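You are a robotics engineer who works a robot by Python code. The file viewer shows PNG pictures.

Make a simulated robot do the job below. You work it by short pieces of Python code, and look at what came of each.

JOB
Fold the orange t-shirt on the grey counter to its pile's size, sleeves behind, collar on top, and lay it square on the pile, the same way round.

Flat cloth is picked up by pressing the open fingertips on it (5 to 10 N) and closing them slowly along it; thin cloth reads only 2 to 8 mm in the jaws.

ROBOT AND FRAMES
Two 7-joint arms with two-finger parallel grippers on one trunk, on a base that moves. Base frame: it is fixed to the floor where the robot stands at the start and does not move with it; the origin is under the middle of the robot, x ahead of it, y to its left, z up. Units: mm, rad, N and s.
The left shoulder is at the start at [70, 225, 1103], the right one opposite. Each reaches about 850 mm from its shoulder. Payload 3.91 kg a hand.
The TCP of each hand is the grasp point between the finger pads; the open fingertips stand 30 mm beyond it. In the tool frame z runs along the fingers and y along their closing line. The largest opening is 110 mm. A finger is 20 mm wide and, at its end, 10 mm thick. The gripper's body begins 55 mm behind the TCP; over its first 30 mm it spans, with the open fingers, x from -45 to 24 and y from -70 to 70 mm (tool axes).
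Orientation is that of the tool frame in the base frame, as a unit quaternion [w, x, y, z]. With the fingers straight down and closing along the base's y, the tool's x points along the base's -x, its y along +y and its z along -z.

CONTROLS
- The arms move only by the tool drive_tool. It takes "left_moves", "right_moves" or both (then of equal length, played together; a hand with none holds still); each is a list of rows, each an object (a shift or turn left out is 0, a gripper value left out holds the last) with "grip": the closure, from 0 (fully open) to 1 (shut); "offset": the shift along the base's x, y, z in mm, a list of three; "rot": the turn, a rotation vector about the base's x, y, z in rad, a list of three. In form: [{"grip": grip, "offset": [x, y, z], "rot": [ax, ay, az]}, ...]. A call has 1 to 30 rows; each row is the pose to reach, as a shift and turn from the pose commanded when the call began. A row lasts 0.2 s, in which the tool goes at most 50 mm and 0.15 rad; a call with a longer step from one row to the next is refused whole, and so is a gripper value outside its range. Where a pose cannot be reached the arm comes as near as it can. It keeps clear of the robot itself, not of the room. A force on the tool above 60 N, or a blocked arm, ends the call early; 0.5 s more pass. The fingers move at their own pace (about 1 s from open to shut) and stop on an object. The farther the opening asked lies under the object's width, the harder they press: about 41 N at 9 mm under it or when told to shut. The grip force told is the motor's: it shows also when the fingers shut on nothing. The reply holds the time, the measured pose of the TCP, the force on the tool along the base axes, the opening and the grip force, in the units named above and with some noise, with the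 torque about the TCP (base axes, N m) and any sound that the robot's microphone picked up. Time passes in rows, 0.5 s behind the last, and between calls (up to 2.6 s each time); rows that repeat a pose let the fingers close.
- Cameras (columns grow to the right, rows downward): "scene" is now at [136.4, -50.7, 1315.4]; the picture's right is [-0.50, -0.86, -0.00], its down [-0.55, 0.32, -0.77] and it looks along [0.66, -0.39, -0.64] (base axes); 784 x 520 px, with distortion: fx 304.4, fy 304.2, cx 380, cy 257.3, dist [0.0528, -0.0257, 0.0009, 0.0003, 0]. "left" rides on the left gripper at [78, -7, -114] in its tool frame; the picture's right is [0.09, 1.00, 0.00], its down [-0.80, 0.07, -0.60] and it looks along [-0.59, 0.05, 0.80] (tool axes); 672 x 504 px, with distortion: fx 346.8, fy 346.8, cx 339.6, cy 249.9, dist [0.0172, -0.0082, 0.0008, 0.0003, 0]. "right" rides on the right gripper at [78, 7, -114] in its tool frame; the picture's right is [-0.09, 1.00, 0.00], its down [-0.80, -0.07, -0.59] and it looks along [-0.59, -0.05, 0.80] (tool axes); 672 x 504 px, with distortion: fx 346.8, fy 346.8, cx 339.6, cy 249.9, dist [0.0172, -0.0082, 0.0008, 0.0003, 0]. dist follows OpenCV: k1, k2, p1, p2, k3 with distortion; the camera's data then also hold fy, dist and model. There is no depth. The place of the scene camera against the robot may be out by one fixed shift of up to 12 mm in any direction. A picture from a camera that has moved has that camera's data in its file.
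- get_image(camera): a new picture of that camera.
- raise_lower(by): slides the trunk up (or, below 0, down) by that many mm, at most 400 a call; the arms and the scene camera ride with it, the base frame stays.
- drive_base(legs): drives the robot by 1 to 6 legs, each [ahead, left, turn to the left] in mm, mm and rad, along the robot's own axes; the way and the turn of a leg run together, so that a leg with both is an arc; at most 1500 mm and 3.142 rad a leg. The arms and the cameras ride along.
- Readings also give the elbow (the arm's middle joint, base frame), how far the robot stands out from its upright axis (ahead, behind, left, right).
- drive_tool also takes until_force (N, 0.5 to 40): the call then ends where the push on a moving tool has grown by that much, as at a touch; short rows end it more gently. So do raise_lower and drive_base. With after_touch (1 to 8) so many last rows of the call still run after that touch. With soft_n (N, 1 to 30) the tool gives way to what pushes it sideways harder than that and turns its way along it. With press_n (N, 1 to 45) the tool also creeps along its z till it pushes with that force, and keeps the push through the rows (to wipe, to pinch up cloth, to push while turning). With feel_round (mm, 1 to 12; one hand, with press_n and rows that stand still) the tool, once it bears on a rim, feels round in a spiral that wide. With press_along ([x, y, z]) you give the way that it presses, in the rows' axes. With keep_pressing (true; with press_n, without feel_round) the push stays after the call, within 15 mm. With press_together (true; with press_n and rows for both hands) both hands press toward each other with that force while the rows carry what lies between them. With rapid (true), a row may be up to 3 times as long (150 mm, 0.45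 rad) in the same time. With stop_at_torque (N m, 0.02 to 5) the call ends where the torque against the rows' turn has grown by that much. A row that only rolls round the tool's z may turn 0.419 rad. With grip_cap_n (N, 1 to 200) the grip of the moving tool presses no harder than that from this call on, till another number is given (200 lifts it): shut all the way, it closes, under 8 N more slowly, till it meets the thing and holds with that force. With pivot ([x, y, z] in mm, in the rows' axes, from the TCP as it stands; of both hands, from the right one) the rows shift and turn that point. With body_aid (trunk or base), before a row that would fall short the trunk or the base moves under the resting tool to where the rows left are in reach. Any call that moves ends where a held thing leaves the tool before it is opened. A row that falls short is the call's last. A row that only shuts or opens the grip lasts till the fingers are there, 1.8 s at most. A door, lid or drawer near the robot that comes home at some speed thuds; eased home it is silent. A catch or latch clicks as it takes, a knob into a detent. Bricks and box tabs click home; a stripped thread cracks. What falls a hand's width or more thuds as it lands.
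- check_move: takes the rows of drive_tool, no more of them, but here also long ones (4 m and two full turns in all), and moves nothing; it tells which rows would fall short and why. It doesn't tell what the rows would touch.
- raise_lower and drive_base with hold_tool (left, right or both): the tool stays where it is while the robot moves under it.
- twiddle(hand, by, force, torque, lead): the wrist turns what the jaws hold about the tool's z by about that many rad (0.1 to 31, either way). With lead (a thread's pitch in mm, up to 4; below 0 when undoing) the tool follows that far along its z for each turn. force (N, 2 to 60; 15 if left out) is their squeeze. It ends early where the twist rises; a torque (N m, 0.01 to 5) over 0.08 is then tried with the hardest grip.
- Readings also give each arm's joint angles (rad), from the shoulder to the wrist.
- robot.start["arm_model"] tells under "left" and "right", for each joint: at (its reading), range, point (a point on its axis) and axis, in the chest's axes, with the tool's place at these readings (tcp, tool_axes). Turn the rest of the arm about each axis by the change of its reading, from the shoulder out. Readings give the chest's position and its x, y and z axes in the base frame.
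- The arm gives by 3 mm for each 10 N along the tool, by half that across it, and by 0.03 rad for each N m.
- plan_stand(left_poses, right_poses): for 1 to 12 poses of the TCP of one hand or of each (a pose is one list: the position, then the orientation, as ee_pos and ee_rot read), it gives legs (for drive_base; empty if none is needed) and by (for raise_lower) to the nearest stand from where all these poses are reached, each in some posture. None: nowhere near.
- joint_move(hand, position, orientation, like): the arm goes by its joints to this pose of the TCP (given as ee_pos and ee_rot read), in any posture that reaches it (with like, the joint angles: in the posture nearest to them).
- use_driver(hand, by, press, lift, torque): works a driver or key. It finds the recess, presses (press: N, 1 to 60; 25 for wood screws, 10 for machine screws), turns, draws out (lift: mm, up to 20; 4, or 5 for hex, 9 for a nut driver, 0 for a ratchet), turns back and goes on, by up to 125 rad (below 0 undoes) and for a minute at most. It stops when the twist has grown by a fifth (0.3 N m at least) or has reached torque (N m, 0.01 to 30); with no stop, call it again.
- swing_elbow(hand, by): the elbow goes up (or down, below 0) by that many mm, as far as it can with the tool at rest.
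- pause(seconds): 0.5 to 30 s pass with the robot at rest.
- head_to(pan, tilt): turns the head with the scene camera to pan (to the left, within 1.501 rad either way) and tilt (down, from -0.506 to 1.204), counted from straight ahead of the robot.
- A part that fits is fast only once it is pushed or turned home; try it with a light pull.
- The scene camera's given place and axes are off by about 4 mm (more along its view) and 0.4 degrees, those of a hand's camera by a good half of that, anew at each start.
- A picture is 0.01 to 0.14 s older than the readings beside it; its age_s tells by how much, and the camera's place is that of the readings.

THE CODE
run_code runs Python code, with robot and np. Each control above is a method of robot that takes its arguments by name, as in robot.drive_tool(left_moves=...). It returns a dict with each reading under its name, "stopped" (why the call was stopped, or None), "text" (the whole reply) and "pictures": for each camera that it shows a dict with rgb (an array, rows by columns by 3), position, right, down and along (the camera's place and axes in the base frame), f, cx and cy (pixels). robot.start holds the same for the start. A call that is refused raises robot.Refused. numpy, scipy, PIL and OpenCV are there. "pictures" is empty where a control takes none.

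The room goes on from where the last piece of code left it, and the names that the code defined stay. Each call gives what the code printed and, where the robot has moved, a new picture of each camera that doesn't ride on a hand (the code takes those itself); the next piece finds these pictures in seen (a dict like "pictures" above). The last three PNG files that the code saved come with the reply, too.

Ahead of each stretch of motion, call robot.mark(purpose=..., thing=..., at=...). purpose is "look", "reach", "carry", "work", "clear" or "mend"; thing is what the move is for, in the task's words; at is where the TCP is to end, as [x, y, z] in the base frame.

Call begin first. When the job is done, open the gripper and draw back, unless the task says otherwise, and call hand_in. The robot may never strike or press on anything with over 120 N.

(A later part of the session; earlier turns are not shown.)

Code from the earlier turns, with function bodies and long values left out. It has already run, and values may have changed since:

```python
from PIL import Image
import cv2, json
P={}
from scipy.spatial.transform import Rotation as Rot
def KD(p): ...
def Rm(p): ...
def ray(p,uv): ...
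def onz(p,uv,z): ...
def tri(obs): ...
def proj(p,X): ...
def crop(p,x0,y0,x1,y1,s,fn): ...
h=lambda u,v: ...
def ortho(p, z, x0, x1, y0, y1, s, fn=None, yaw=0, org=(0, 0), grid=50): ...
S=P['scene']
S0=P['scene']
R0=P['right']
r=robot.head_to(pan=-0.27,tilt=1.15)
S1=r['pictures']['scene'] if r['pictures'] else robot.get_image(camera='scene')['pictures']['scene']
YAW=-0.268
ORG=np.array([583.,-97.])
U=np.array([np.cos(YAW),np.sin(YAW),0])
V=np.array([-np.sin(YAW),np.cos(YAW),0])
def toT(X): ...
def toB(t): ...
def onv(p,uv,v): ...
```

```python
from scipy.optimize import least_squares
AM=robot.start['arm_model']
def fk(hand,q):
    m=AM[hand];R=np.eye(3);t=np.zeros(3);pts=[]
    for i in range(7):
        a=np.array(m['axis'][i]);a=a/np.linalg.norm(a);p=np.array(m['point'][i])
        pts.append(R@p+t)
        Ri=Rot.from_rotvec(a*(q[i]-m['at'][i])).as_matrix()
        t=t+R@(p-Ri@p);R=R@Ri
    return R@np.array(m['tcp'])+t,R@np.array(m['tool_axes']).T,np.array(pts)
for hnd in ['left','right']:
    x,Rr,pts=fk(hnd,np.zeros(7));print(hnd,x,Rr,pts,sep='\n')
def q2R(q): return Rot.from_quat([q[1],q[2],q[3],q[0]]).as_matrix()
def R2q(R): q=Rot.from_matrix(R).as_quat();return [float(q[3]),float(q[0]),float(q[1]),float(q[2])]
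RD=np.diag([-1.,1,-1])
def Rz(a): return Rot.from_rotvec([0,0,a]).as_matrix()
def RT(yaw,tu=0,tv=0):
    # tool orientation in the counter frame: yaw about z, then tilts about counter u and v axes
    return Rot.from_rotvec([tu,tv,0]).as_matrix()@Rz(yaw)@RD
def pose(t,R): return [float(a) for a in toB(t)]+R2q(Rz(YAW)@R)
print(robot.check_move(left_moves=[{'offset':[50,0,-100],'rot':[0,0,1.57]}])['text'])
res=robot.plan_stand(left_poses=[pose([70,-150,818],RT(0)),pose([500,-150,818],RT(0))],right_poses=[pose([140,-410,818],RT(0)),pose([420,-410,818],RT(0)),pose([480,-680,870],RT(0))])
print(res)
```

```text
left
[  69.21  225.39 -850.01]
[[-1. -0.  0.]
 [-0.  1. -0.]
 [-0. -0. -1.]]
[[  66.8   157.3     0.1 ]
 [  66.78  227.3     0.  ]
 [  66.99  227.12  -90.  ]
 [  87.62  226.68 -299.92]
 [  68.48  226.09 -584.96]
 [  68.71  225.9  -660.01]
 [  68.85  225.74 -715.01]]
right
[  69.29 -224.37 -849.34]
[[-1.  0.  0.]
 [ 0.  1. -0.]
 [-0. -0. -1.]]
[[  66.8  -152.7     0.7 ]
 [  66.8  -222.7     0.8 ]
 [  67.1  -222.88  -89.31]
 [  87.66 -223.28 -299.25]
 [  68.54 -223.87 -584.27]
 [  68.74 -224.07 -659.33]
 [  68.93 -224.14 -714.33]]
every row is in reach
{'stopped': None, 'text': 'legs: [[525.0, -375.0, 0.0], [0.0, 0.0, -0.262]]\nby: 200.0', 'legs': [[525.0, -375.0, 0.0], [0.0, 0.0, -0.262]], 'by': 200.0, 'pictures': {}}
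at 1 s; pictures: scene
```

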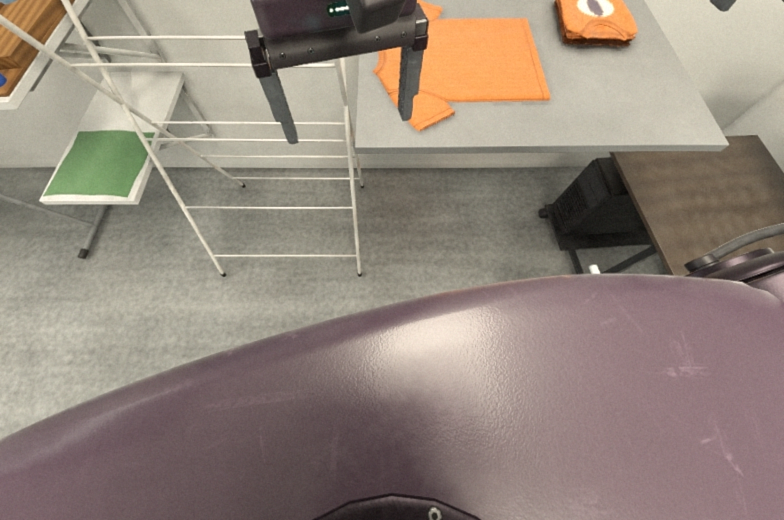

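```python
def ik(hand,x,R,q0,elb=None,w=0.0):
    rg=np.array(AM[hand]['range']);lo,hi=rg[:,0]+.02,rg[:,1]-.02
    q0=np.clip(q0,lo+1e-3,hi-1e-3)
    def f(q):
        xx,RR,pts=fk(hand,q)
        e=[*(xx-x),*(200*Rot.from_matrix(RR@R.T).as_rotvec()),*(0.5*(q-q0))]
        if elb is not None: e+=list(w*(pts[3]-elb))
        return e
    s=least_squares(f,q0,bounds=(lo,hi),max_nfev=60)
    xx,RR,pts=fk(hand,s.x)
    return s.x,np.linalg.norm(xx-x)+200*np.linalg.norm(Rot.from_matrix(RR@R.T).as_rotvec()),pts
rng=np.random.default_rng(0)
def family(hand,t,R,st,n=14):
    rg=np.array(AM[hand]['range']);out=[]
    for k in range(n):
        q,e,pts=ik(hand,np.array(t,float)-st,R,rng.uniform(rg[:,0],rg[:,1]))
        if e<2: out.append((pts[3]+st,q))
    out.sort(key=lambda a:a[0][2]);return out
import time
st=np.array([-200,-230,1102.])
for t,R in [([70,-150,818],RT(-1.57)),([490,-150,818],RT(-1.57))]:
    t0=time.time();print(t)
    for e,q in family('left',t,R,st,30): print('  ',e.round(),q)
    print(time.time()-t0)
```

```text
[70, -150, 818]
   [ 139.  125. 1119.] [ 1.64  0.5  -1.72  2.38 -1.45 -0.04  1.87]
   [ 139.  125. 1119.] [ 1.64  0.5  -1.72  2.38 -1.45 -0.04  1.87]
   [ 136.  117. 1161.] [ 1.8   0.47 -1.86  2.39 -1.29  0.01  1.89]
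   [  55.  -13. 1336.] [ 2.51  0.01 -2.44  2.44 -0.4   0.18  2.09]
0.8488779067993164
[490, -150, 818]
   [139. -67. 993.] [ 1.12 -0.21 -0.1   0.53  0.01 -1.67 -1.35]
   [ 158.  -50. 1043.] [ 1.3  -0.15 -0.07  0.22 -0.64 -1.52 -0.77]
   [ 153.  -91. 1071.] [ 1.39 -0.3   0.03  0.05  0.65 -1.43 -1.92]
1.0009827613830566
at 1 s; pictures: none, as the robot has not moved
```

```python
def segd(p0,p1,q0,q1,n=12):
    a=np.linspace(p0,p1,n);d=np.array(q1,float)-q0;t=np.clip((a-q0)@d/(d@d),0,1)
    return np.linalg.norm(a-(q0+t[:,None]*d),axis=1).min()
RACK=[(np.array([489,42,0.]),np.array([45,42,1310.])),(np.array([8,42,0.]),np.array([450,42,1310.])),(np.array([52,42,1290.]),np.array([52,640,1290.]))]
def rackd(pts):  # pts in counter frame
    return min(segd(pts[a],pts[b],*s) for a,b in[(1,3),(3,5),(5,6)] for s in RACK)
def sweep(hand,t,R,st,hd=0,n=16):
    # solutions round the elbow circle
    Rh=Rz(hd);x=Rh.T@(np.array(t,float)-st);Rl=Rh.T@R
    sg=1 if hand=='left' else -1
    sh=np.array([67,sg*225,0]);w=x-190*Rl[:,2];ax=(w-sh)/np.linalg.norm(w-sh)
    dn=np.array([0,0,-1.]);dn=dn-ax*(dn@ax);dn/=np.linalg.norm(dn);out=np.cross(ax,dn)*sg
    res=[];q=np.array([.4,.2,0,1.3,0,-1.5,0.])
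    for a in np.radians([-20,0,20,40,60,80,100]):
        e=(sh+w)/2+200*(np.cos(a)*dn+np.sin(a)*out)
        best=None
        for j7 in(-1.5,1.5):
            q0=q.copy();q0[6]=j7
            q1,er,pts=ik(hand,x,Rl,q0,e,.1);q1,er,pts=ik(hand,x,Rl,q1)
            if best is None or er<best[1]:best=(q1,er,pts)
        q1,er,pts=best
        if er<2:
            PT=pts@Rh.T+st;res.append((round(np.degrees(a)),PT[3].round(),q1,round(rackd(PT))))
    return res
for st in [np.array([-190,-230,1200.]),np.array([-190,-230,1280.])]:
  print('STAND',st)
  for t,R in [([75,-150,818],RT(-1.57)),([200,-150,950],RT(-1.57)),([335,-150,822],RT(-1.57,0,.4)),([485,-150,818],RT(-1.57)),([235,-150,822],RT(-1.57,0,-.5))]:
    print(t)
    for a in sweep('left',t,R,st): print('   ',*a)
```

```text
STAND [-190. -230. 1200.]
[75, -150, 818]
    -20 [-244.  -70.  933.] [-0.49 -0.21 -0.25  2.26 -0.91 -1.95 -0.57] 200
    0 [-208.   55.  917.] [-0.35  0.23 -0.58  2.29 -0.03 -1.88 -0.92] 197
    20 [-98. 131. 932.] [ 0.05  0.52 -1.08  2.26  0.88 -1.95 -1.28] 164
    40 [-65. 139. 941.] [ 0.19  0.56 -1.23  2.24  1.08 -1.99 -1.35] 151
    60 [-65. 139. 941.] [ 0.19  0.56 -1.23  2.24  1.08 -1.99 -1.35] 151
    80 [-65. 139. 941.] [ 0.19  0.56 -1.23  2.24  1.08 -1.99 -1.35] 151
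    100 [-65. 139. 941.] [ 0.19  0.56 -1.23  2.24  1.08 -1.99 -1.35] 151
[200, -150, 950]
[335, -150, 822]
    -20 [ 163.  -90. 1171.] [ 1.52 -0.33  2.52  0.59  1.4   0.86  2.98] 104
    0 [ 163.  -90. 1171.] [ 1.52 -0.33  2.52  0.59  1.4   0.86  2.98] 104
    20 [ 163.  -90. 1171.] [ 1.52 -0.33  2.52  0.59  1.4   0.86  2.98] 104
    40 [ 163.  -90. 1171.] [ 1.52 -0.33  2.52  0.59  1.4   0.86  2.98] 104
    60 [ 163.  -90. 1171.] [ 1.52 -0.33  2.52  0.59  1.4   0.86  2.98] 104
    80 [ 163.  -90. 1171.] [ 1.52 -0.33  2.52  0.59  1.4   0.86  2.98] 104
    100 [ 163.  -90. 1171.] [ 1.52 -0.33  2.52  0.59  1.4   0.86  2.98] 104
[485, -150, 818]
    -20 [ 139.  -70. 1070.] [ 1.04 -0.22 -0.11  0.4   0.1  -1.45 -1.42] 103
    0 [ 140.  -66. 1069.] [ 1.04 -0.2  -0.12  0.4  -0.   -1.46 -1.33] 100
    20 [ 141.  -63. 1070.] [ 1.04 -0.19 -0.13  0.4  -0.1  -1.45 -1.24] 97
    40 [ 144.  -59. 1074.] [ 1.06 -0.18 -0.13  0.37 -0.22 -1.44 -1.14] 93
    60 [ 150.  -55. 1085.] [ 1.1  -0.17 -0.15  0.3  -0.35 -1.4  -1.01] 89
    80 [ 156.  -55. 1101.] [ 1.16 -0.16 -0.17  0.2  -0.43 -1.35 -0.94] 86
    100 [ 160.  -57. 1116.] [ 1.21 -0.17 -0.19  0.1  -0.44 -1.3  -0.92] 86
[235, -150, 822]
    -20 [-51.  82. 921.] [ 0.19  0.32 -0.55  1.98 -1.35 -1.47  0.4 ] 135
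    0 [-49.  81. 921.] [ 0.2   0.32 -0.55  1.97 -1.38 -1.47  0.42] 134
    20 [-46.  80. 921.] [ 0.21  0.32 -0.55  1.97 -1.42 -1.47  0.47] 134
    40 [-44.  79. 922.] [ 0.22  0.31 -0.56  1.96 -1.45 -1.47  0.5 ] 133
    60 [  83.  144. 1038.] [ 0.88  0.58 -1.31  1.96 -1.45 -1.05  1.18] 36
    80 [  97.  146. 1058.] [ 0.98  0.58 -1.43  1.97 -1.4  -1.    1.22] 24
    100 [ 135.  135. 1132.] [ 1.33  0.54 -1.81  2.   -1.23 -0.83  1.39] 18
STAND [-190. -230. 1280.]
[75, -150, 818]
    -20 [-218.  -60. 1001.] [-0.4  -0.18 -0.13  1.99 -1.4  -1.79 -0.12] 177
    0 [-227.    5.  998.] [-0.42  0.05 -0.32  2.06 -0.85 -1.69 -0.41] 177
    20 [-100.  104. 1000.] [ 0.05  0.43 -1.18  1.99  1.38 -1.78 -1.74] 163
    40 [ -90.  106. 1002.] [ 0.09  0.43 -1.22  1.98  1.45 -1.81 -1.76] 159
    60 [ -90.  106. 1002.] [ 0.09  0.43 -1.22  1.98  1.45 -1.81 -1.76] 159
    80 [ -90.  106. 1002.] [ 0.09  0.43 -1.22  1.98  1.45 -1.81 -1.76] 159
    100 [ -90.  106. 1002.] [ 0.09  0.43 -1.22  1.98  1.45 -1.81 -1.76] 159
[200, -150, 950]
[335, -150, 822]
    -20 [  63.  -66. 1053.] [ 0.61 -0.2  -0.12  0.83 -0.01 -1.86 -1.32] 122
    0 [  63.  -66. 1053.] [ 0.61 -0.2  -0.13  0.83  0.01 -1.86 -1.33] 122
    20 [  63.  -66. 1053.] [ 0.61 -0.2  -0.13  0.83  0.02 -1.86 -1.34] 122
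    40 [  63.  -66. 1053.] [ 0.62 -0.2  -0.14  0.83  0.04 -1.86 -1.36] 122
    60 [  68.  -68. 1057.] [ 0.64 -0.2  -0.24  0.79  0.38 -1.86 -1.64] 122
    80 [  81.  -76. 1072.] [ 0.71 -0.22 -0.32  0.66  0.75 -1.85 -1.96] 123
    100 [ 133. -105. 1160.] [ 1.06 -0.35  0.07  0.05  1.15 -1.45 -2.37] 116
[485, -150, 818]
[235, -150, 822]
    -20 [-184.  -65.  992.] [-0.27 -0.18 -0.48  1.83  0.88 -0.98 -2.11] 177
    0 [-159.    8.  982.] [-0.18  0.08 -0.64  1.84  0.81 -1.11 -1.77] 173
    20 [-124.   77.  990.] [-0.06  0.32 -0.78  1.87  0.55 -1.21 -1.28] 149
    40 [ -48.  149. 1031.] [ 0.25  0.59 -0.97  1.88 -0.3  -1.25 -0.2 ] 103
    60 [  23.  161. 1075.] [ 0.59  0.64 -1.27  1.85 -0.73 -1.16  0.44] 61
    80 [  81.  154. 1125.] [ 0.92  0.62 -1.61  1.83 -0.87 -1.03  0.83] 19
    100 [ 130.  127. 1182.] [ 1.23  0.51 -1.96  1.83 -0.87 -0.9   1.14] 27
at 1 s; pictures: none, as the robot has not moved
```

```python
st=np.array([-190,-230,1340.])
for hand,lst in [('left',[([75,-150,940],RT(-1.57)),([75,-150,818],RT(-1.57)),([200,-150,930],RT(-1.57)),([335,-150,822],RT(-1.57,0,.35))]),('right',[([150,-410,940],RT(1.57)),([150,-410,818],RT(1.57)),([265,-410,822],RT(1.57,0,.35))])]:
  for t,R in lst:
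    print(hand,t)
    for a in sweep(hand,t,R,st): print('   ',*a)
```

```text
left [75, -150, 940]
    -20 [-242.  -69. 1072.] [-0.49 -0.21 -0.22  2.21 -0.99 -1.91 -0.5 ] 177
    0 [-212.   57. 1059.] [-0.36  0.24 -0.58  2.25 -0.04 -1.83 -0.91] 174
    20 [ -99.  129. 1071.] [ 0.05  0.52 -1.11  2.21  0.96 -1.9  -1.35] 130
    40 [ -41.  138. 1088.] [ 0.3   0.56 -1.37  2.18  1.31 -1.99 -1.47] 103
    60 [ -41.  138. 1088.] [ 0.3   0.56 -1.37  2.18  1.31 -1.99 -1.47] 103
    80 [ -41.  138. 1088.] [ 0.3   0.56 -1.37  2.18  1.31 -1.99 -1.47] 103
    100 [ -41.  138. 1088.] [ 0.3   0.56 -1.37  2.18  1.31 -1.99 -1.47] 103
left [75, -150, 818]
    -20 [-171.   57. 1049.] [-0.23  0.23 -0.45  1.83 -1.14 -1.46  0.07] 177
    0 [-158.   58. 1048.] [-0.18  0.24 -0.47  1.8  -1.28 -1.44  0.22] 176
    20 [-132.   69. 1048.] [-0.09  0.28 -0.55  1.77 -1.45 -1.38  0.46] 173
    40 [ -51.  119. 1075.] [ 0.22  0.47 -0.96  1.77 -1.45 -1.11  0.82] 130
    60 [  12.  138. 1111.] [ 0.51  0.55 -1.32  1.79 -1.33 -0.92  1.  ] 86
    80 [  74.  134. 1159.] [ 0.84  0.54 -1.71  1.82 -1.18 -0.73  1.18] 37
    100 [ 127.  106. 1213.] [ 1.13  0.43 -2.07  1.85 -1.   -0.56  1.36] 16
left [200, -150, 930]
    -20 [-116. -113. 1060.] [-0.05 -0.38  0.02  1.81 -1.14 -1.99 -0.5 ] 176
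    0 [-124.  -15. 1040.] [-0.07 -0.01 -0.38  1.9  -0.14 -1.85 -1.06] 146
    20 [ -37.   64. 1060.] [ 0.25  0.28 -0.91  1.81  1.13 -1.98 -1.78] 89
    40 [ -35.   65. 1061.] [ 0.26  0.28 -0.92  1.81  1.15 -1.99 -1.79] 88
    60 [ -35.   65. 1061.] [ 0.26  0.28 -0.92  1.81  1.15 -1.99 -1.79] 88
    80 [ -35.   65. 1061.] [ 0.26  0.28 -0.92  1.81  1.15 -1.99 -1.79] 88
    100 [ -35.   65. 1061.] [ 0.26  0.28 -0.92  1.81  1.15 -1.99 -1.79] 88
left [335, -150, 822]
    -20 [  70.  -68. 1119.] [ 0.65 -0.21 -0.14  0.61  0.11 -1.63 -1.42] 114
    0 [  71.  -64. 1118.] [ 0.65 -0.2  -0.12  0.62 -0.03 -1.63 -1.3 ] 111
    20 [  73.  -60. 1120.] [ 0.66 -0.18 -0.1   0.6  -0.19 -1.63 -1.17] 107
    40 [  84.  -53. 1128.] [ 0.71 -0.16 -0.08  0.53 -0.46 -1.6  -0.93] 96
    60 [ 104.  -47. 1149.] [ 0.8  -0.14 -0.1   0.37 -0.69 -1.51 -0.71] 84
    80 [ 121.  -46. 1169.] [ 0.89 -0.13 -0.16  0.21 -0.78 -1.42 -0.62] 79
    100 [ 134.  -50. 1191.] [ 0.98 -0.14 -0.22  0.06 -0.79 -1.32 -0.61] 79
right [150, -410, 940]
    -20 [-171. -346. 1064.] [-0.24 -0.38  0.23  2.12 -0.97 -1.94 -0.97] 435
    0 [-196. -471. 1050.] [-0.31  0.07 -0.17  2.17  0.06 -1.85 -1.44] 453
    20 [-131. -574. 1066.] [-0.09  0.45 -0.6   2.12  1.02 -1.95 -1.88] 453
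    40 [-111. -590. 1074.] [-0.01  0.52 -0.7   2.1   1.18 -1.99 -1.94] 453
    60 [-111. -590. 1074.] [-0.01  0.52 -0.7   2.1   1.18 -1.99 -1.94] 453
    80 [-111. -590. 1074.] [-0.01  0.52 -0.7   2.1   1.18 -1.99 -1.94] 453
    100 [-111. -590. 1074.] [-0.01  0.52 -0.7   2.1   1.18 -1.99 -1.94] 453
right [150, -410, 818]
    -20 [-166. -475. 1044.] [-0.21  0.07  0.02  1.75 -1.13 -1.49 -0.44] 452
    0 [-154. -482. 1043.] [-0.17  0.1   0.01  1.71 -1.3  -1.47 -0.26] 452
    20 [-139. -497. 1044.] [-0.12  0.15 -0.04  1.68 -1.45 -1.43 -0.07] 452
    40 [ -81. -595. 1079.] [ 0.09  0.52 -0.5   1.68 -1.45 -1.06  0.38] 452
    60 [ -45. -630. 1110.] [ 0.27  0.67 -0.79  1.7  -1.35 -0.89  0.52] 452
    80 [   6. -654. 1159.] [ 0.59  0.79 -1.24  1.73 -1.2  -0.69  0.69] 452
    100 [  61. -654. 1213.] [ 0.98  0.8  -1.75  1.76 -1.02 -0.51  0.86] 452
right [265, -410, 822]
    -20 [ -15. -429. 1061.] [ 0.3  -0.09  0.12  1.14 -0.58 -1.83 -1.04] 452
    0 [ -24. -440. 1057.] [ 0.27 -0.04 -0.11  1.2   0.16 -1.82 -1.61] 452
    20 [ -10. -446. 1062.] [ 0.32 -0.01 -0.27  1.13  0.66 -1.83 -2.  ] 452
    40 [   5. -446. 1069.] [ 0.37 -0.   -0.35  1.04  0.96 -1.85 -2.24] 452
    60 [  25. -442. 1079.] [ 0.45 -0.01 -0.42  0.91  1.25 -1.88 -2.5 ] 452
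    80 [  39. -436. 1088.] [ 0.51 -0.03 -0.45  0.8   1.43 -1.9  -2.67] 452
    100 [  40. -436. 1089.] [ 0.51 -0.03 -0.45  0.8   1.44 -1.9  -2.68] 452
at 1 s; pictures: none, as the robot has not moved
```

```python
def show(r):
    print('t',r['clock'],'stopped',r['stopped'],'base',r['robot x, y, heading'],'chest',r['chest position'])
    for hd in('left','right'):
        print(hd,'T',toT(r[hd+'_ee_pos']).round(1),'elbT',toT(r[hd+'_elbow']).round(),'F',r[hd+'_wrist_force'],'w',r[hd+'_width'],'gf',r[hd+'_grasp_force'],'q',np.round(r[hd+'_joint angles'],2))
    for l in r['text'].split('\n'):
        if not l.startswith(('left_','right_','clock','trunk travel','robot x','chest','head pan')): print('  |',l)
    global last; last=r
def snap(c,fn=None,s=2):
    p=robot.get_image(camera=c)['pictures'][c]
    if fn: Image.fromarray(p['rgb']).resize((p['rgb'].shape[1]*s,p['rgb'].shape[0]*s),Image.LANCZOS).save(fn)
    return p
robot.mark(purpose='reach',thing='orange t-shirt',at=[268,78,950])
r=robot.raise_lower(by=238);show(r)
r=robot.joint_move(hand='left',position=[275,78,950],orientation=R2q(RT(-np.pi/2)),like=[-0.36,0.2,-0.55,2.25,-0.1,-1.83,-0.9]);show(r)
robot.mark(purpose='reach',thing='orange t-shirt',at=[345,-190,950])
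r=robot.joint_move(hand='right',position=[345,-190,950],orientation=R2q(RT(np.pi/2)),like=[-0.31,0.12,-0.2,2.17,0.1,-1.85,-1.44]);show(r)
L2=snap('left','a.png');R2=snap('right','b.png');S2=snap('scene','c.png')
```

```text
t 4.7 stopped None base [-0.0, -2.8, -0.001] chest [4.0, -3.0, 1339.9]
left T [-214.9  -13.2 1305.6] elbT [-472.  194. 1620.] F [0.3, 0.8, -0.4] w 109.9 gf 0.1 q [ 2.81  0.02 -2.13  1.8  -0.66  1.08 -2.76]
right T [ -87.4 -458.3 1357.3] elbT [-390. -414. 1588.] F [-0.3, 0.7, -0.2] w 109.9 gf 0.2 q [-0.03  2.56 -0.15  1.5  -1.46  1.    1.5 ]
  | stands out: [420.0, 260.0, 290.0, 590.0]
t 12.3 stopped None base [-0.0, -2.8, -0.001] chest [2.7, -1.9, 1340.5]
left T [-343.3   86.9  950.3] elbT [-679.  196. 1058.] F [0.5, 1.1, -0.6] w 109.9 gf 0.0 q [-0.36  0.19 -0.54  2.27 -0.1  -1.86 -0.9 ]
right T [ -87.2 -458.1 1358.4] elbT [-389. -413. 1589.] F [-0.4, 1.5, 0.3] w 109.9 gf 0.1 q [-0.04  2.56 -0.15  1.49 -1.46  1.    1.49]
  | stands out: [420.0, 260.0, 340.0, 590.0]
t 18.2 stopped None base [-0.0, -2.8, -0.001] chest [2.1, -0.3, 1340.1]
left T [-343.4   87.8  949.9] elbT [-678.  196. 1057.] F [0.8, -0.6, -0.4] w 109.9 gf 0.2 q [-0.36  0.19 -0.54  2.27 -0.1  -1.86 -0.9 ]
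right T [-204.8 -152.7  949.9] elbT [-524. -297. 1049.] F [-0.7, 0.3, 0.5] w 109.9 gf 0.0 q [-0.3   0.08 -0.15  2.2   0.08 -1.88 -1.48]
  | stands out: [420.0, 260.0, 340.0, 300.0]
at 18 s; pictures: scene, a.png, b.png, c.png
```

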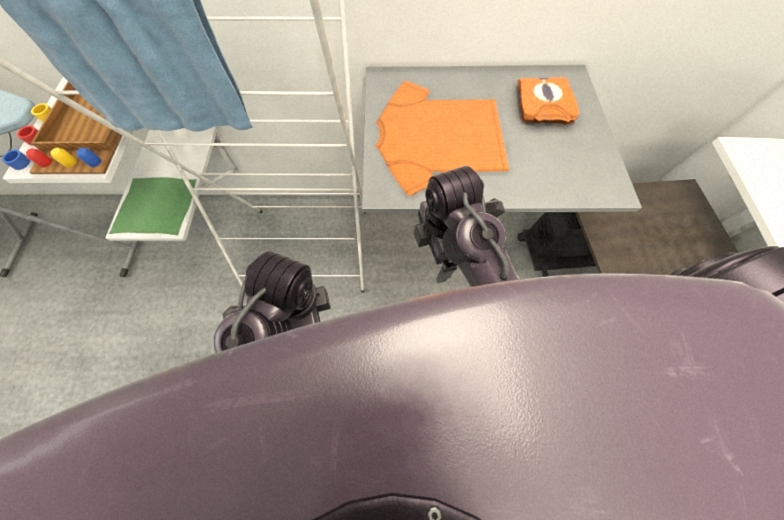

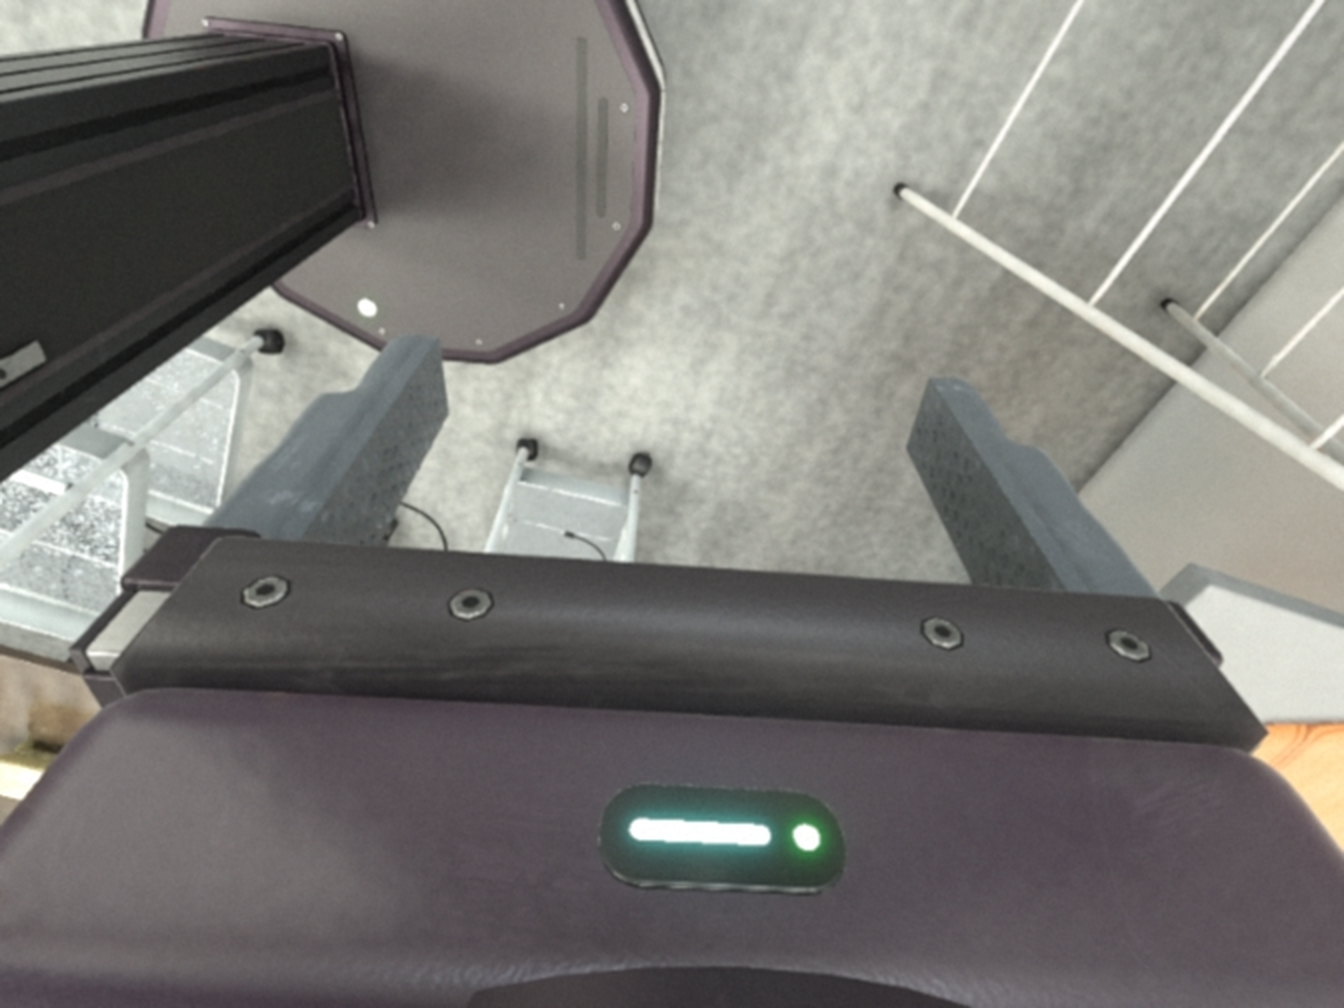

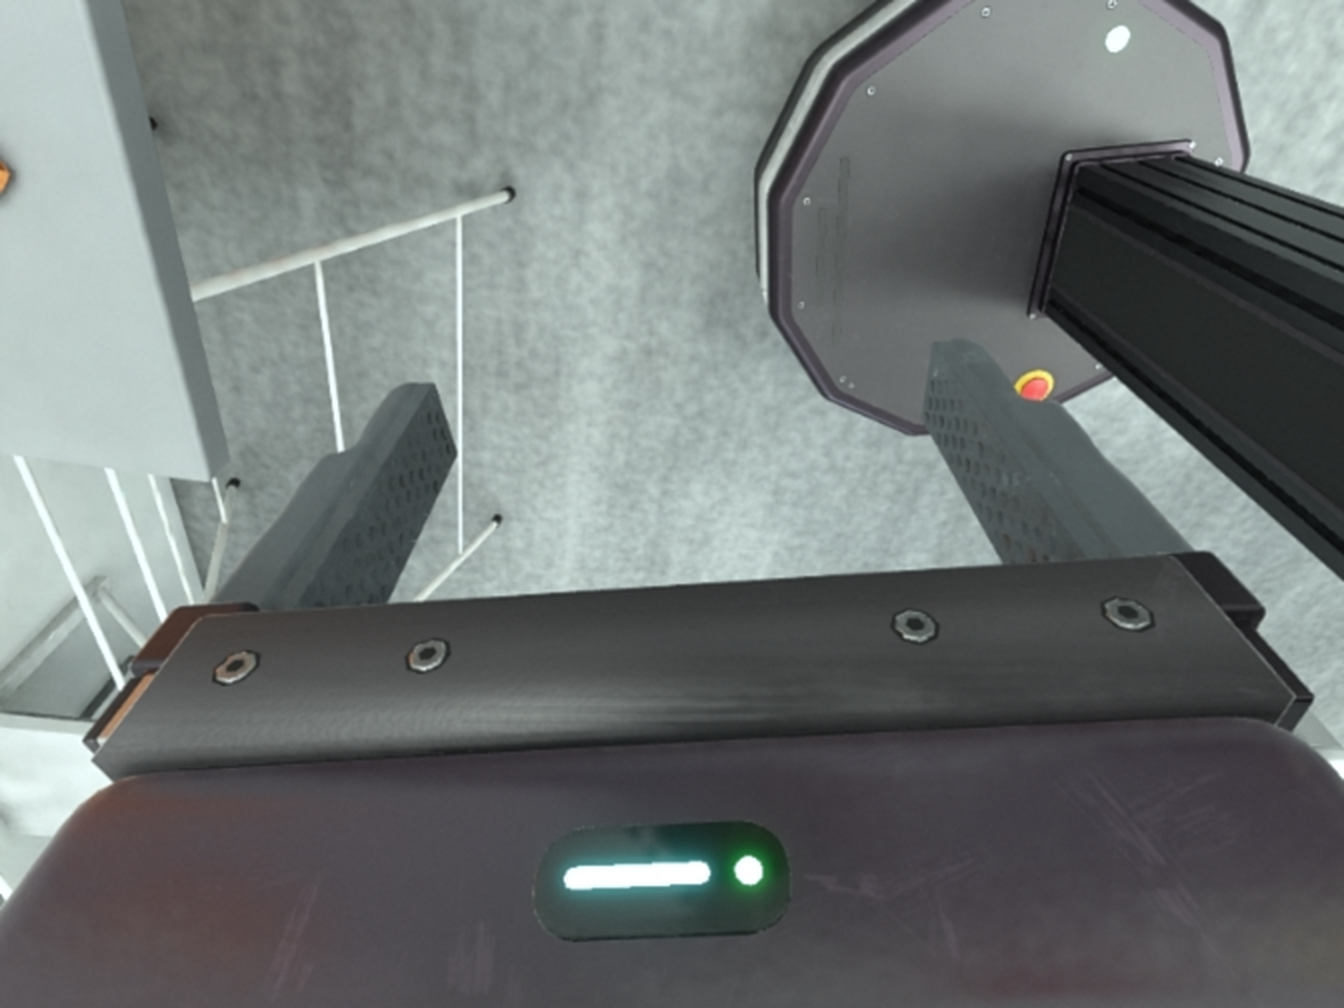

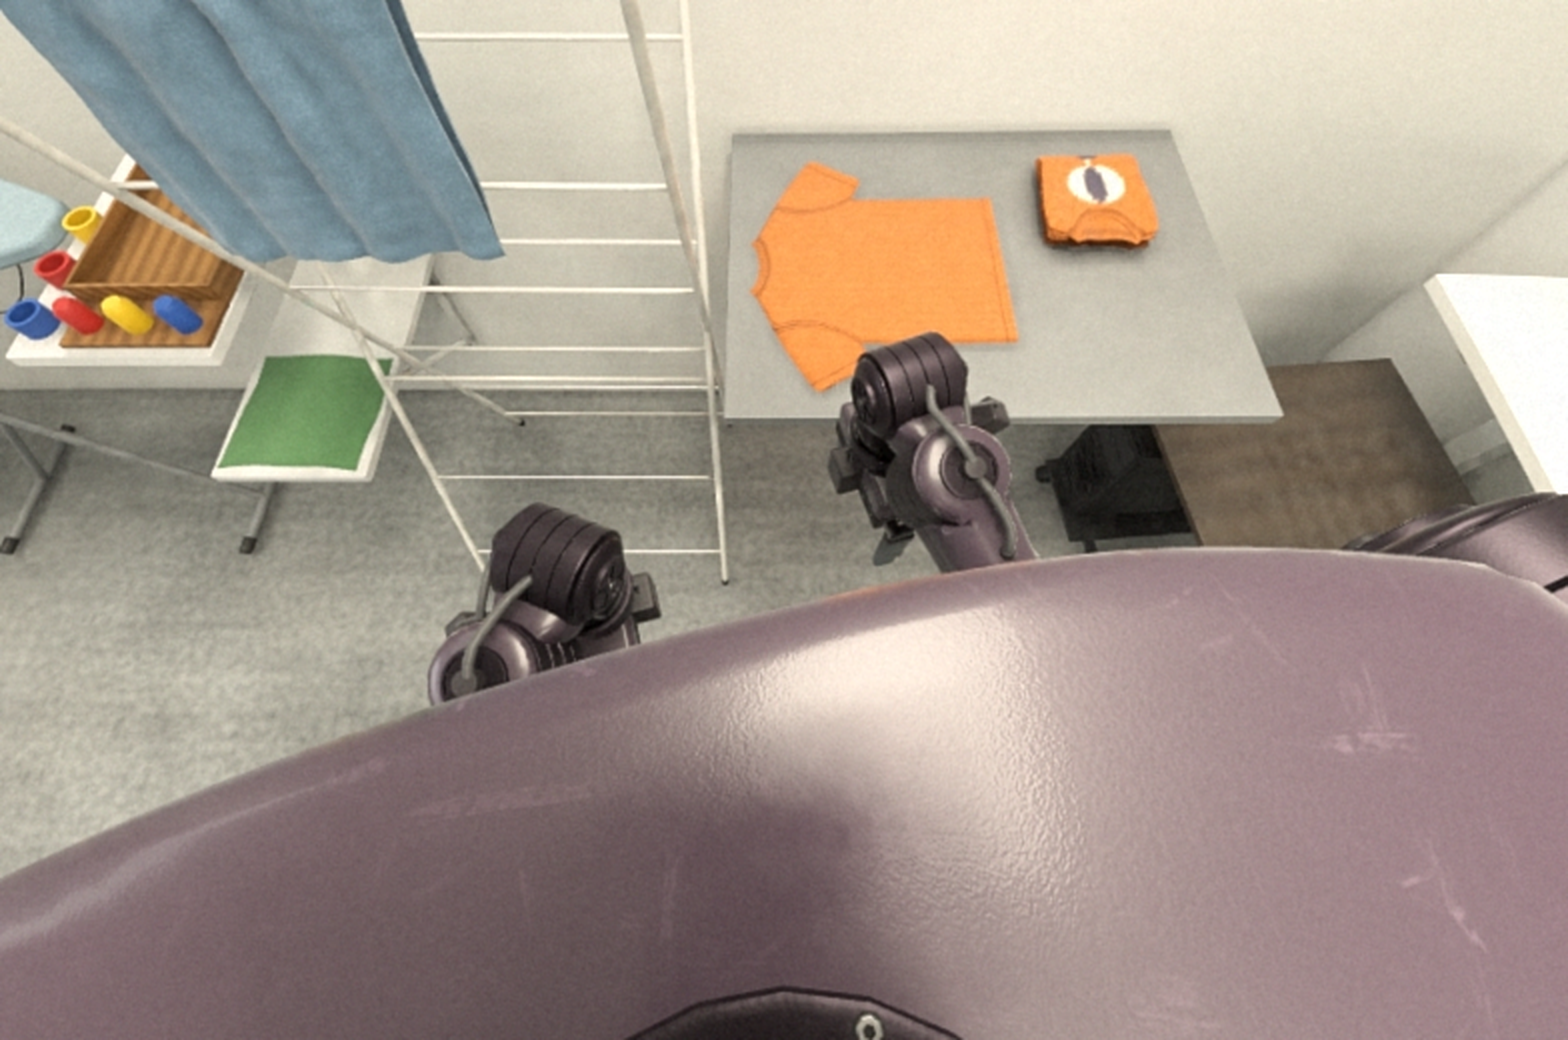

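```python
print('base top corners',tri([(L2,h(624,107)),(R2,h(801,305))]),tri([(L2,h(616,226)),(R2,h(807,201))]),tri([(L2,h(562,306)),(R2,h(871,91))]))
print('column',tri([(L2,h(371,225)),(R2,h(1068,158))]),tri([(L2,h(341,37)),(R2,h(1033,314))]))
for uv in [(640,463),(527,448),(268,341),(900,190)]: print('floor',uv,toT(onz(L2,h(*uv),20)))
for uv in [(757,170),(812,52),(760,290),(825,400),(910,434)]: print('base edge',onz(R2,h(*uv),150),onz(R2,h(*uv),280))
print('nl',toT(tri([(S0,h(588,650)),(S1,h(711,295)),(S2,h(723,417)),(L2,h(1189,572)),(R2,h(208,478))])[0]))
print('nr',toT(tri([(S0,h(1190,529)),(S1,h(1456,288)),(S2,h(1282,416)),(R0,h(156,201))])[0]))
print('hem',toT(tri([(S0,h(903,509)),(S1,h(1100,198)),(S2,h(1017,341)),(R0,h(670,460))])[0]))
print('pile FL',toT(tri([(S0,h(864,370)),(S2,h(1037,158))])[0]),'FR',toT(tri([(S0,h(946,357)),(S2,h(1137,154))])[0]))
ortho(S2,788,-50,620,-800,50,1.8,'a.png',yaw=YAW,org=ORG)
ortho(L2,20,-900,300,-900,300,1,'b.png',yaw=YAW,org=ORG,grid=100)
```

```text
base top corners (array([219.95,  49.81, 253.15]), [0.2, 0.2]) (array([215.39, -67.7 , 253.26]), [0.0, 0.0]) (array([ 153.32, -166.5 ,  252.38]), [0.3, 0.3])
column (array([-53.22, -87.78, 265.13]), [0.0, 0.0]) (array([-54.82,  84.62, 258.44]), [1.2, 1.2])
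floor (640, 463) [-197.46 -512.98   20.  ]
floor (527, 448) [-395.4  -552.79   20.  ]
floor (268, 341) [-827.3  -498.98   20.  ]
floor (900, 190) [-1.   49.65 20.  ]
base edge [260.66 -83.24 150.  ] [ 271.68 -109.44  280.  ]
base edge [ 197.41 -197.41  150.  ] [ 217.42 -207.38  280.  ]
base edge [260.05  64.46 150.  ] [271.16  17.28 280.  ]
base edge [167.87 238.53 150.  ] [192.07 166.62 280.  ]
base edge [ 36.87 309.02 150.  ] [ 79.68 227.09 280.  ]
nl [  9.65   5.33 770.64]
nr [  -1.56 -762.27  789.47]
hem [ 129.38 -426.25  789.48]
pile FL [ 493.48 -512.18  810.53] FR [ 493.7  -673.87  815.2 ]
at 18 s; pictures: a.png, b.png
```

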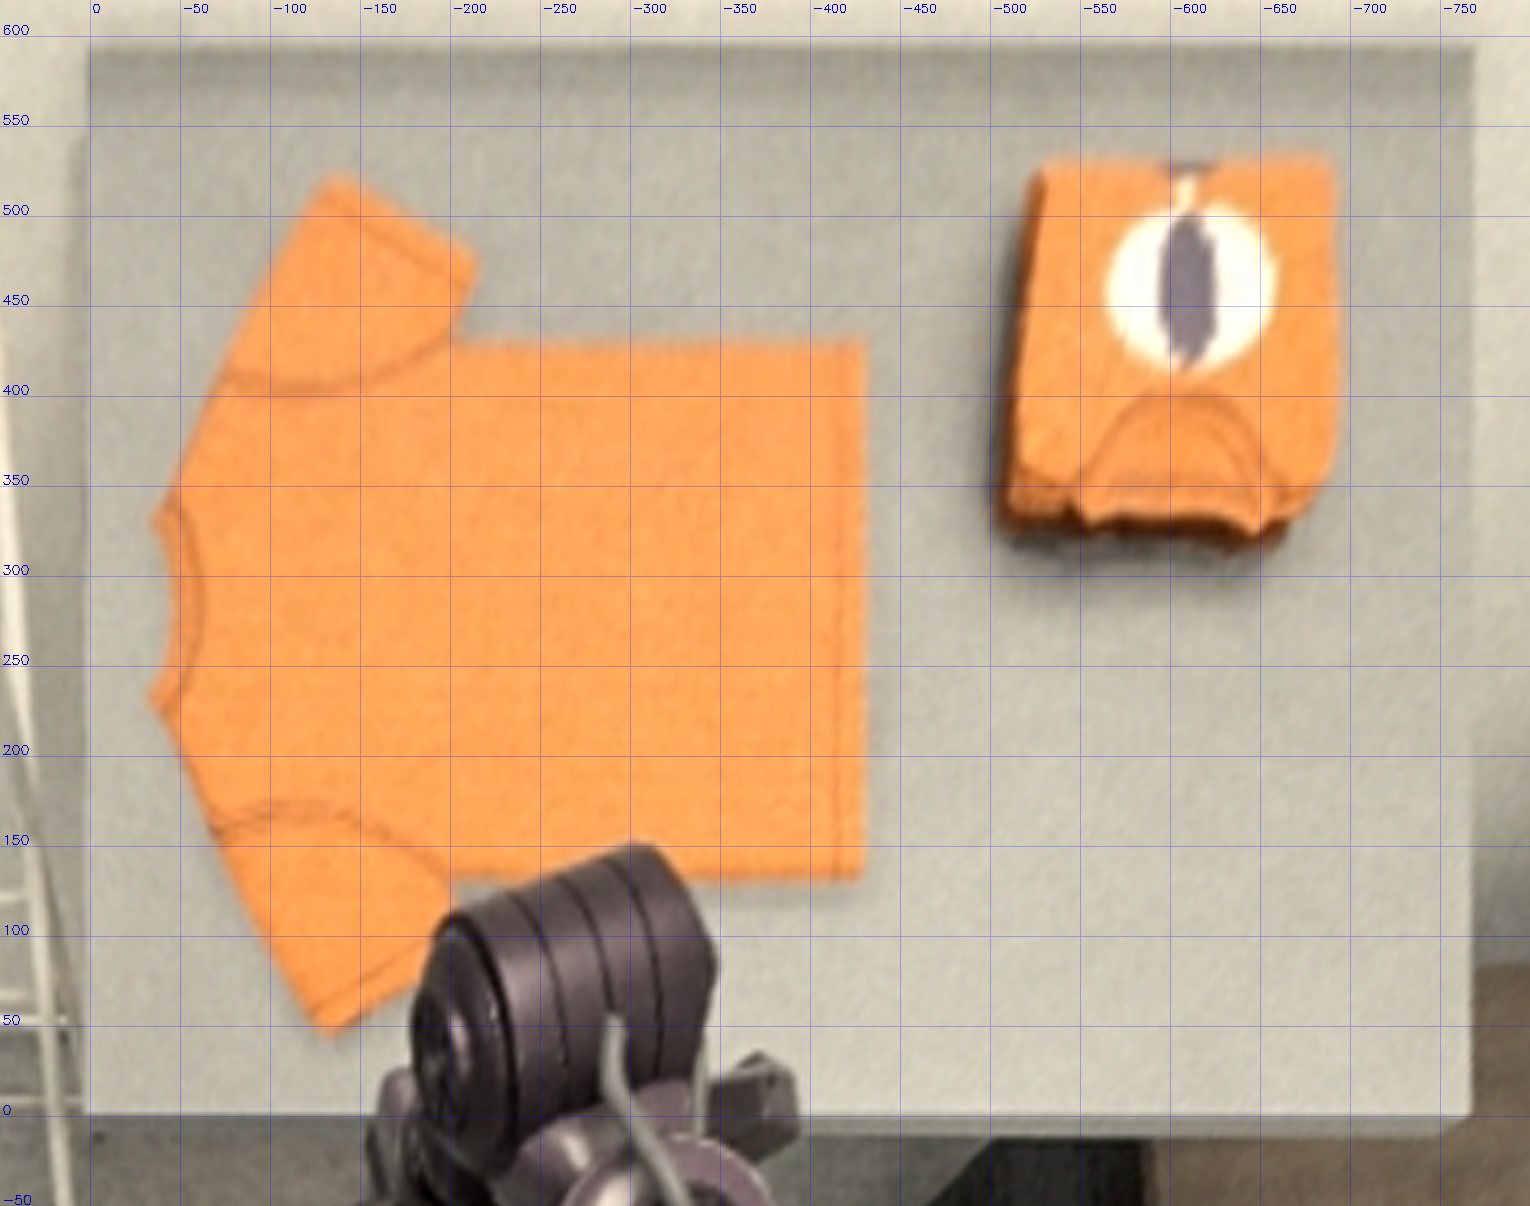

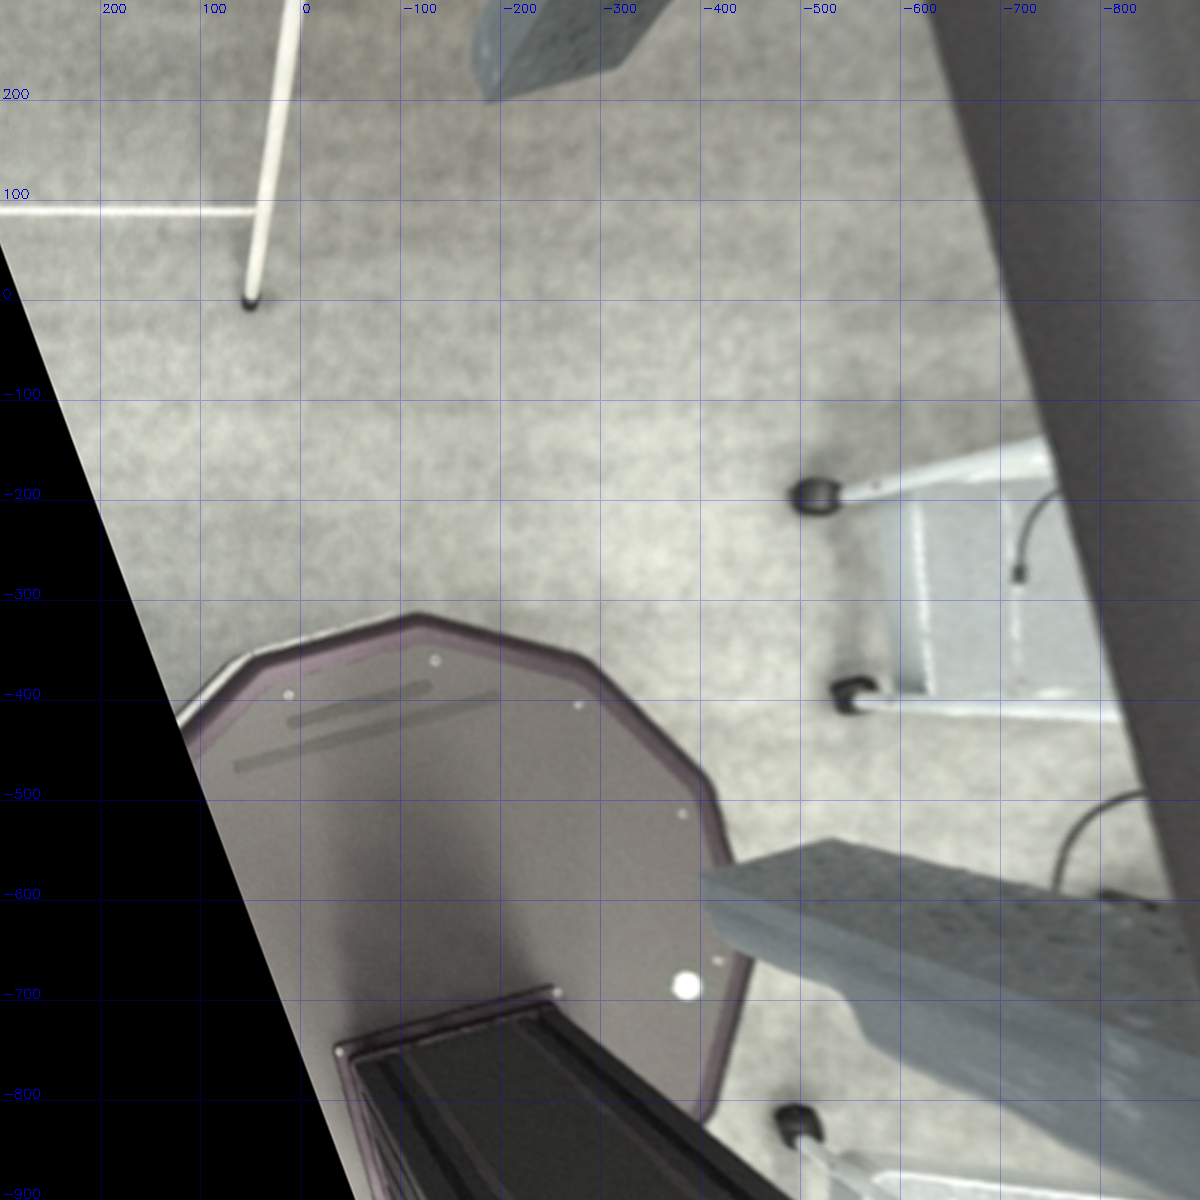

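```python
def jac(hand,q):
    x,R,pts=fk(hand,q);J=np.zeros((6,7))
    for i in range(7):
        dq=np.array(q,float);dq[i]+=1e-5;x2,R2_,_=fk(hand,dq)
        J[:3,i]=(x2-x)/1e-5;J[3:,i]=200*Rot.from_matrix(R2_@R.T).as_rotvec()/1e-5
    return x,R,pts,J
def step(hand,q,x,R):
    rg=np.array(AM[hand]['range']);q=np.array(q,float)
    for it in range(25):
        xx,RR,pts,J=jac(hand,q);e=np.r_[x-xx,200*Rot.from_matrix(R@RR.T).as_rotvec()]
        if np.linalg.norm(e)<.2:break
        free=np.ones(7)
        for k in range(3):
            Jf=J*free;dq=Jf.T@np.linalg.solve(Jf@Jf.T+100*np.eye(6),e)
            bad=((q+dq<rg[:,0])|(q+dq>rg[:,1]))&(free>0)
            if not bad.any():break
            free[bad]=0
        q=np.clip(q+dq,rg[:,0],rg[:,1])
    return q,np.linalg.norm(e),pts
from scipy.spatial.transform import Slerp
def simpath(hand,q,keys,hd,verbose=False):
    # keys: (t,R,stand)
    Rh=Rz(hd);out=[];worst=999;emax=0
    for (t0,R0_,s0),(t1,R1_,s1) in zip(keys[:-1],keys[1:]):
        sl=Slerp([0,1],Rot.from_matrix([R0_,R1_]));w=999
        for f in np.linspace(0,1,7)[1:]:
            t=np.array(t0)*(1-f)+np.array(t1)*f;s=np.array(s0)*(1-f)+np.array(s1)*f
            q,e,pts=step(hand,q,Rh.T@(t-s),Rh.T@sl(f).as_matrix());PT=pts@Rh.T+s
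            w=min(w,rackd(PT));emax=max(emax,e)
        if verbose: print('   ',np.round(t1),'elb',PT[3].round(),'q',q,'clr',round(w),'err',round(e,1))
        worst=min(worst,w)
    return worst,emax,q
qL=np.array(last['left_joint angles']);qR=np.array(last['right_joint angles'])
for hd in [0,-.2,-.35,-.5]:
    s1=np.array([-170,-208,1340.]);s2=np.array([-170,-208,1220.])
    Rh=Rz(hd);a=-np.pi/2
    keys=[(Rh@np.array([273,80,950-1340])+s1,Rh@RT(a),s1),([70,-140,818],RT(a),s1),([120,-140,900],RT(a),s1),([200,-140,930],RT(a),s1),([280,-140,895],RT(a,0,.2),s1),([330,-140,822],RT(a,0,.35),s1),([370,-140,880],RT(a,0,.2),s1),([400,-140,880],RT(a),s2),([495,-140,818],RT(a),s2),([445,-140,900],RT(a,0,-.1),s2),([365,-140,930],RT(a,0,-.3),s2),([235,-140,825],RT(a,0,-.5),s2)]
    print(hd);print(simpath('left',qL,keys,hd,True)[:2])
```

```text
0
    [  70 -140  818] elb [-191.  101. 1065.] q [-0.37  0.32 -0.67  1.95 -0.09 -1.47 -0.75] clr 149 err 0.0
    [ 120 -140  900] elb [-177.   59. 1051.] q [-0.31  0.17 -0.54  2.08 -0.13 -1.73 -0.88] clr 151 err 0.0
    [ 200 -140  930] elb [-116.   12. 1040.] q [-0.11  0.01 -0.43  1.95 -0.14 -1.85 -1.01] clr 129 err 0.0
    [ 280 -140  895] elb [ -25.  -33. 1054.] q [ 0.2  -0.16 -0.26  1.46 -0.13 -1.89 -1.15] clr 117 err 0.0
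    [ 330 -140  822] elb [  62.  -44. 1097.] q [ 0.53 -0.2  -0.15  0.8  -0.11 -1.69 -1.21] clr 98 err 0.0
    [ 370 -140  880] elb [  63.  -41. 1097.] q [ 0.53 -0.19 -0.18  0.98 -0.11 -1.73 -1.2 ] clr 94 err 0.1
    [ 400 -140  880] elb [ 67. -39. 979.] q [ 0.54 -0.18 -0.22  1.31 -0.12 -1.88 -1.18] clr 96 err 0.0
    [ 495 -140  818] elb [ 155.  -46. 1080.] q [ 1.   -0.21 -0.15  0.41 -0.08 -1.43 -1.23] clr 74 err 0.0
    [ 445 -140  900] elb [ 93. -36. 999.] q [ 0.66 -0.17 -0.22  1.2  -0.13 -1.78 -1.17] clr 78 err 0.0
    [ 365 -140  930] elb [ 19.  -6. 946.] q [ 0.35 -0.06 -0.37  1.75 -0.14 -1.83 -1.07] clr 93 err 0.0
    [ 235 -140  825] elb [-62. 154. 954.] q [ 0.1   0.52 -0.87  2.08 -0.02 -1.44 -0.57] clr 100 err 0.0
(np.float64(74.27391811218752), np.float64(0.19878211832030163))
-0.2
    [  70 -140  818] elb [-167.  120. 1086.] q [-0.53  0.36 -0.53  2.04 -0.02 -1.41 -0.72] clr 116 err 0.0
    [ 120 -140  900] elb [-166.   78. 1070.] q [-0.48  0.21 -0.39  2.2  -0.07 -1.68 -0.86] clr 116 err 0.0
    [ 200 -140  930] elb [-113.   21. 1045.] q [-0.26  0.05 -0.26  2.09 -0.08 -1.84 -1.03] clr 116 err 0.0
    [ 280 -140  895] elb [ -25.  -35. 1044.] q [ 0.07 -0.09 -0.08  1.65 -0.07 -1.92 -1.2 ] clr 110 err 0.0
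    [ 330 -140  822] elb [  52.  -51. 1066.] q [ 0.34 -0.1   0.01  1.1  -0.07 -1.78 -1.26] clr 100 err 0.0
    [ 370 -140  880] elb [  59.  -47. 1068.] q [ 0.36 -0.08 -0.02  1.25 -0.07 -1.81 -1.25] clr 98 err 0.1
    [ 400 -140  880] elb [ 73. -44. 954.] q [ 0.41 -0.06 -0.06  1.54 -0.08 -1.96 -1.22] clr 104 err 0.0
    [ 495 -140  818] elb [ 146.  -49. 1007.] q [ 0.71 -0.03 -0.03  0.91 -0.08 -1.63 -1.26] clr 85 err 0.0
    [ 445 -140  900] elb [101. -42. 969.] q [ 0.51 -0.03 -0.07  1.45 -0.08 -1.87 -1.22] clr 88 err 0.0
    [ 365 -140  930] elb [ 27.  -5. 932.] q [ 0.22  0.05 -0.19  1.94 -0.08 -1.87 -1.11] clr 97 err 0.0
    [ 235 -140  825] elb [-25. 178. 979.] q [-0.07  0.69 -0.72  2.21  0.03 -1.43 -0.48] clr 91 err 0.0
(np.float64(85.44182211366906), np.float64(0.17448836510846802))
-0.35
    [  70 -140  818] elb [-149.  129. 1106.] q [-0.68  0.35 -0.42  2.1   0.03 -1.35 -0.71] clr 96 err 0.0
    [ 120 -140  900] elb [-161.   86. 1090.] q [-0.64  0.19 -0.26  2.28 -0.04 -1.63 -0.86] clr 98 err 0.0
    [ 200 -140  930] elb [-115.   22. 1055.] q [-0.39  0.04 -0.11  2.19 -0.05 -1.81 -1.06] clr 99 err 0.0
    [ 280 -140  895] elb [ -26.  -40. 1040.] q [-0.03 -0.07  0.07  1.78 -0.04 -1.93 -1.24] clr 96 err 0.0
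    [ 330 -140  822] elb [  48.  -59. 1052.] q [ 0.22 -0.05  0.16  1.26 -0.04 -1.82 -1.31] clr 92 err 0.0
    [ 370 -140  880] elb [  58.  -55. 1055.] q [ 0.25 -0.02  0.13  1.41 -0.04 -1.85 -1.29] clr 91 err 0.1
    [ 400 -140  880] elb [ 76. -51. 940.] q [ 0.31  0.01  0.09  1.69 -0.04 -1.99 -1.27] clr 93 err 0.0
    [ 495 -140  818] elb [145. -58. 979.] q [ 0.57  0.07  0.11  1.14 -0.05 -1.71 -1.3 ] clr 96 err 0.0
    [ 445 -140  900] elb [105. -50. 953.] q [ 0.41  0.05  0.08  1.6  -0.05 -1.92 -1.27] clr 98 err 0.0
    [ 365 -140  930] elb [ 29. -10. 925.] q [ 0.11  0.09 -0.03  2.07 -0.05 -1.89 -1.15] clr 101 err 0.0
    [ 235 -140  825] elb [   5.  192. 1007.] q [-0.27  0.81 -0.57  2.3   0.07 -1.4  -0.39] clr 73 err 0.0
(np.float64(72.9702386524829), np.float64(0.1702401504887835))
-0.5
    [  70 -140  818] elb [-134.  131. 1131.] q [-0.83  0.32 -0.3   2.15  0.06 -1.28 -0.7 ] clr 85 err 0.0
    [ 120 -140  900] elb [-161.   84. 1117.] q [-0.8   0.12 -0.11  2.35 -0.04 -1.55 -0.87] clr 90 err 0.0
    [ 200 -140  930] elb [-123.   13. 1070.] q [-0.52 -0.04  0.05  2.29 -0.04 -1.77 -1.09] clr 96 err 0.0
    [ 280 -140  895] elb [ -29.  -52. 1041.] q [-0.13 -0.09  0.24  1.88 -0.02 -1.93 -1.29] clr 97 err 0.0
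    [ 330 -140  822] elb [  44.  -71. 1045.] q [ 0.12 -0.03  0.32  1.4  -0.02 -1.85 -1.35] clr 96 err 0.0
    [ 370 -140  880] elb [  55.  -67. 1046.] q [ 0.15 -0.    0.3   1.54 -0.02 -1.88 -1.34] clr 95 err 0.1
    [ 400 -140  880] elb [ 74. -59. 930.] q [ 0.19  0.05  0.25  1.82  0.   -2.   -1.33] clr 96 err 4.4
    [ 495 -140  818] elb [145. -70. 959.] q [ 0.44  0.13  0.28  1.31 -0.01 -1.76 -1.36] clr 108 err 0.0
    [ 445 -140  900] elb [107. -60. 941.] q [ 0.29  0.1   0.25  1.74 -0.   -1.95 -1.33] clr 109 err 0.0
    [ 365 -140  930] elb [ 28. -18. 922.] q [-0.02  0.1   0.16  2.18 -0.   -1.9  -1.21] clr 107 err 0.0
    [ 235 -140  825] elb [  40.  200. 1045.] q [-0.52  0.91 -0.39  2.38  0.15 -1.35 -0.31] clr 53 err 0.1
(np.float64(52.569136572760016), np.float64(4.392851728003837))
at 18 s; pictures: none, as the robot has not moved
```

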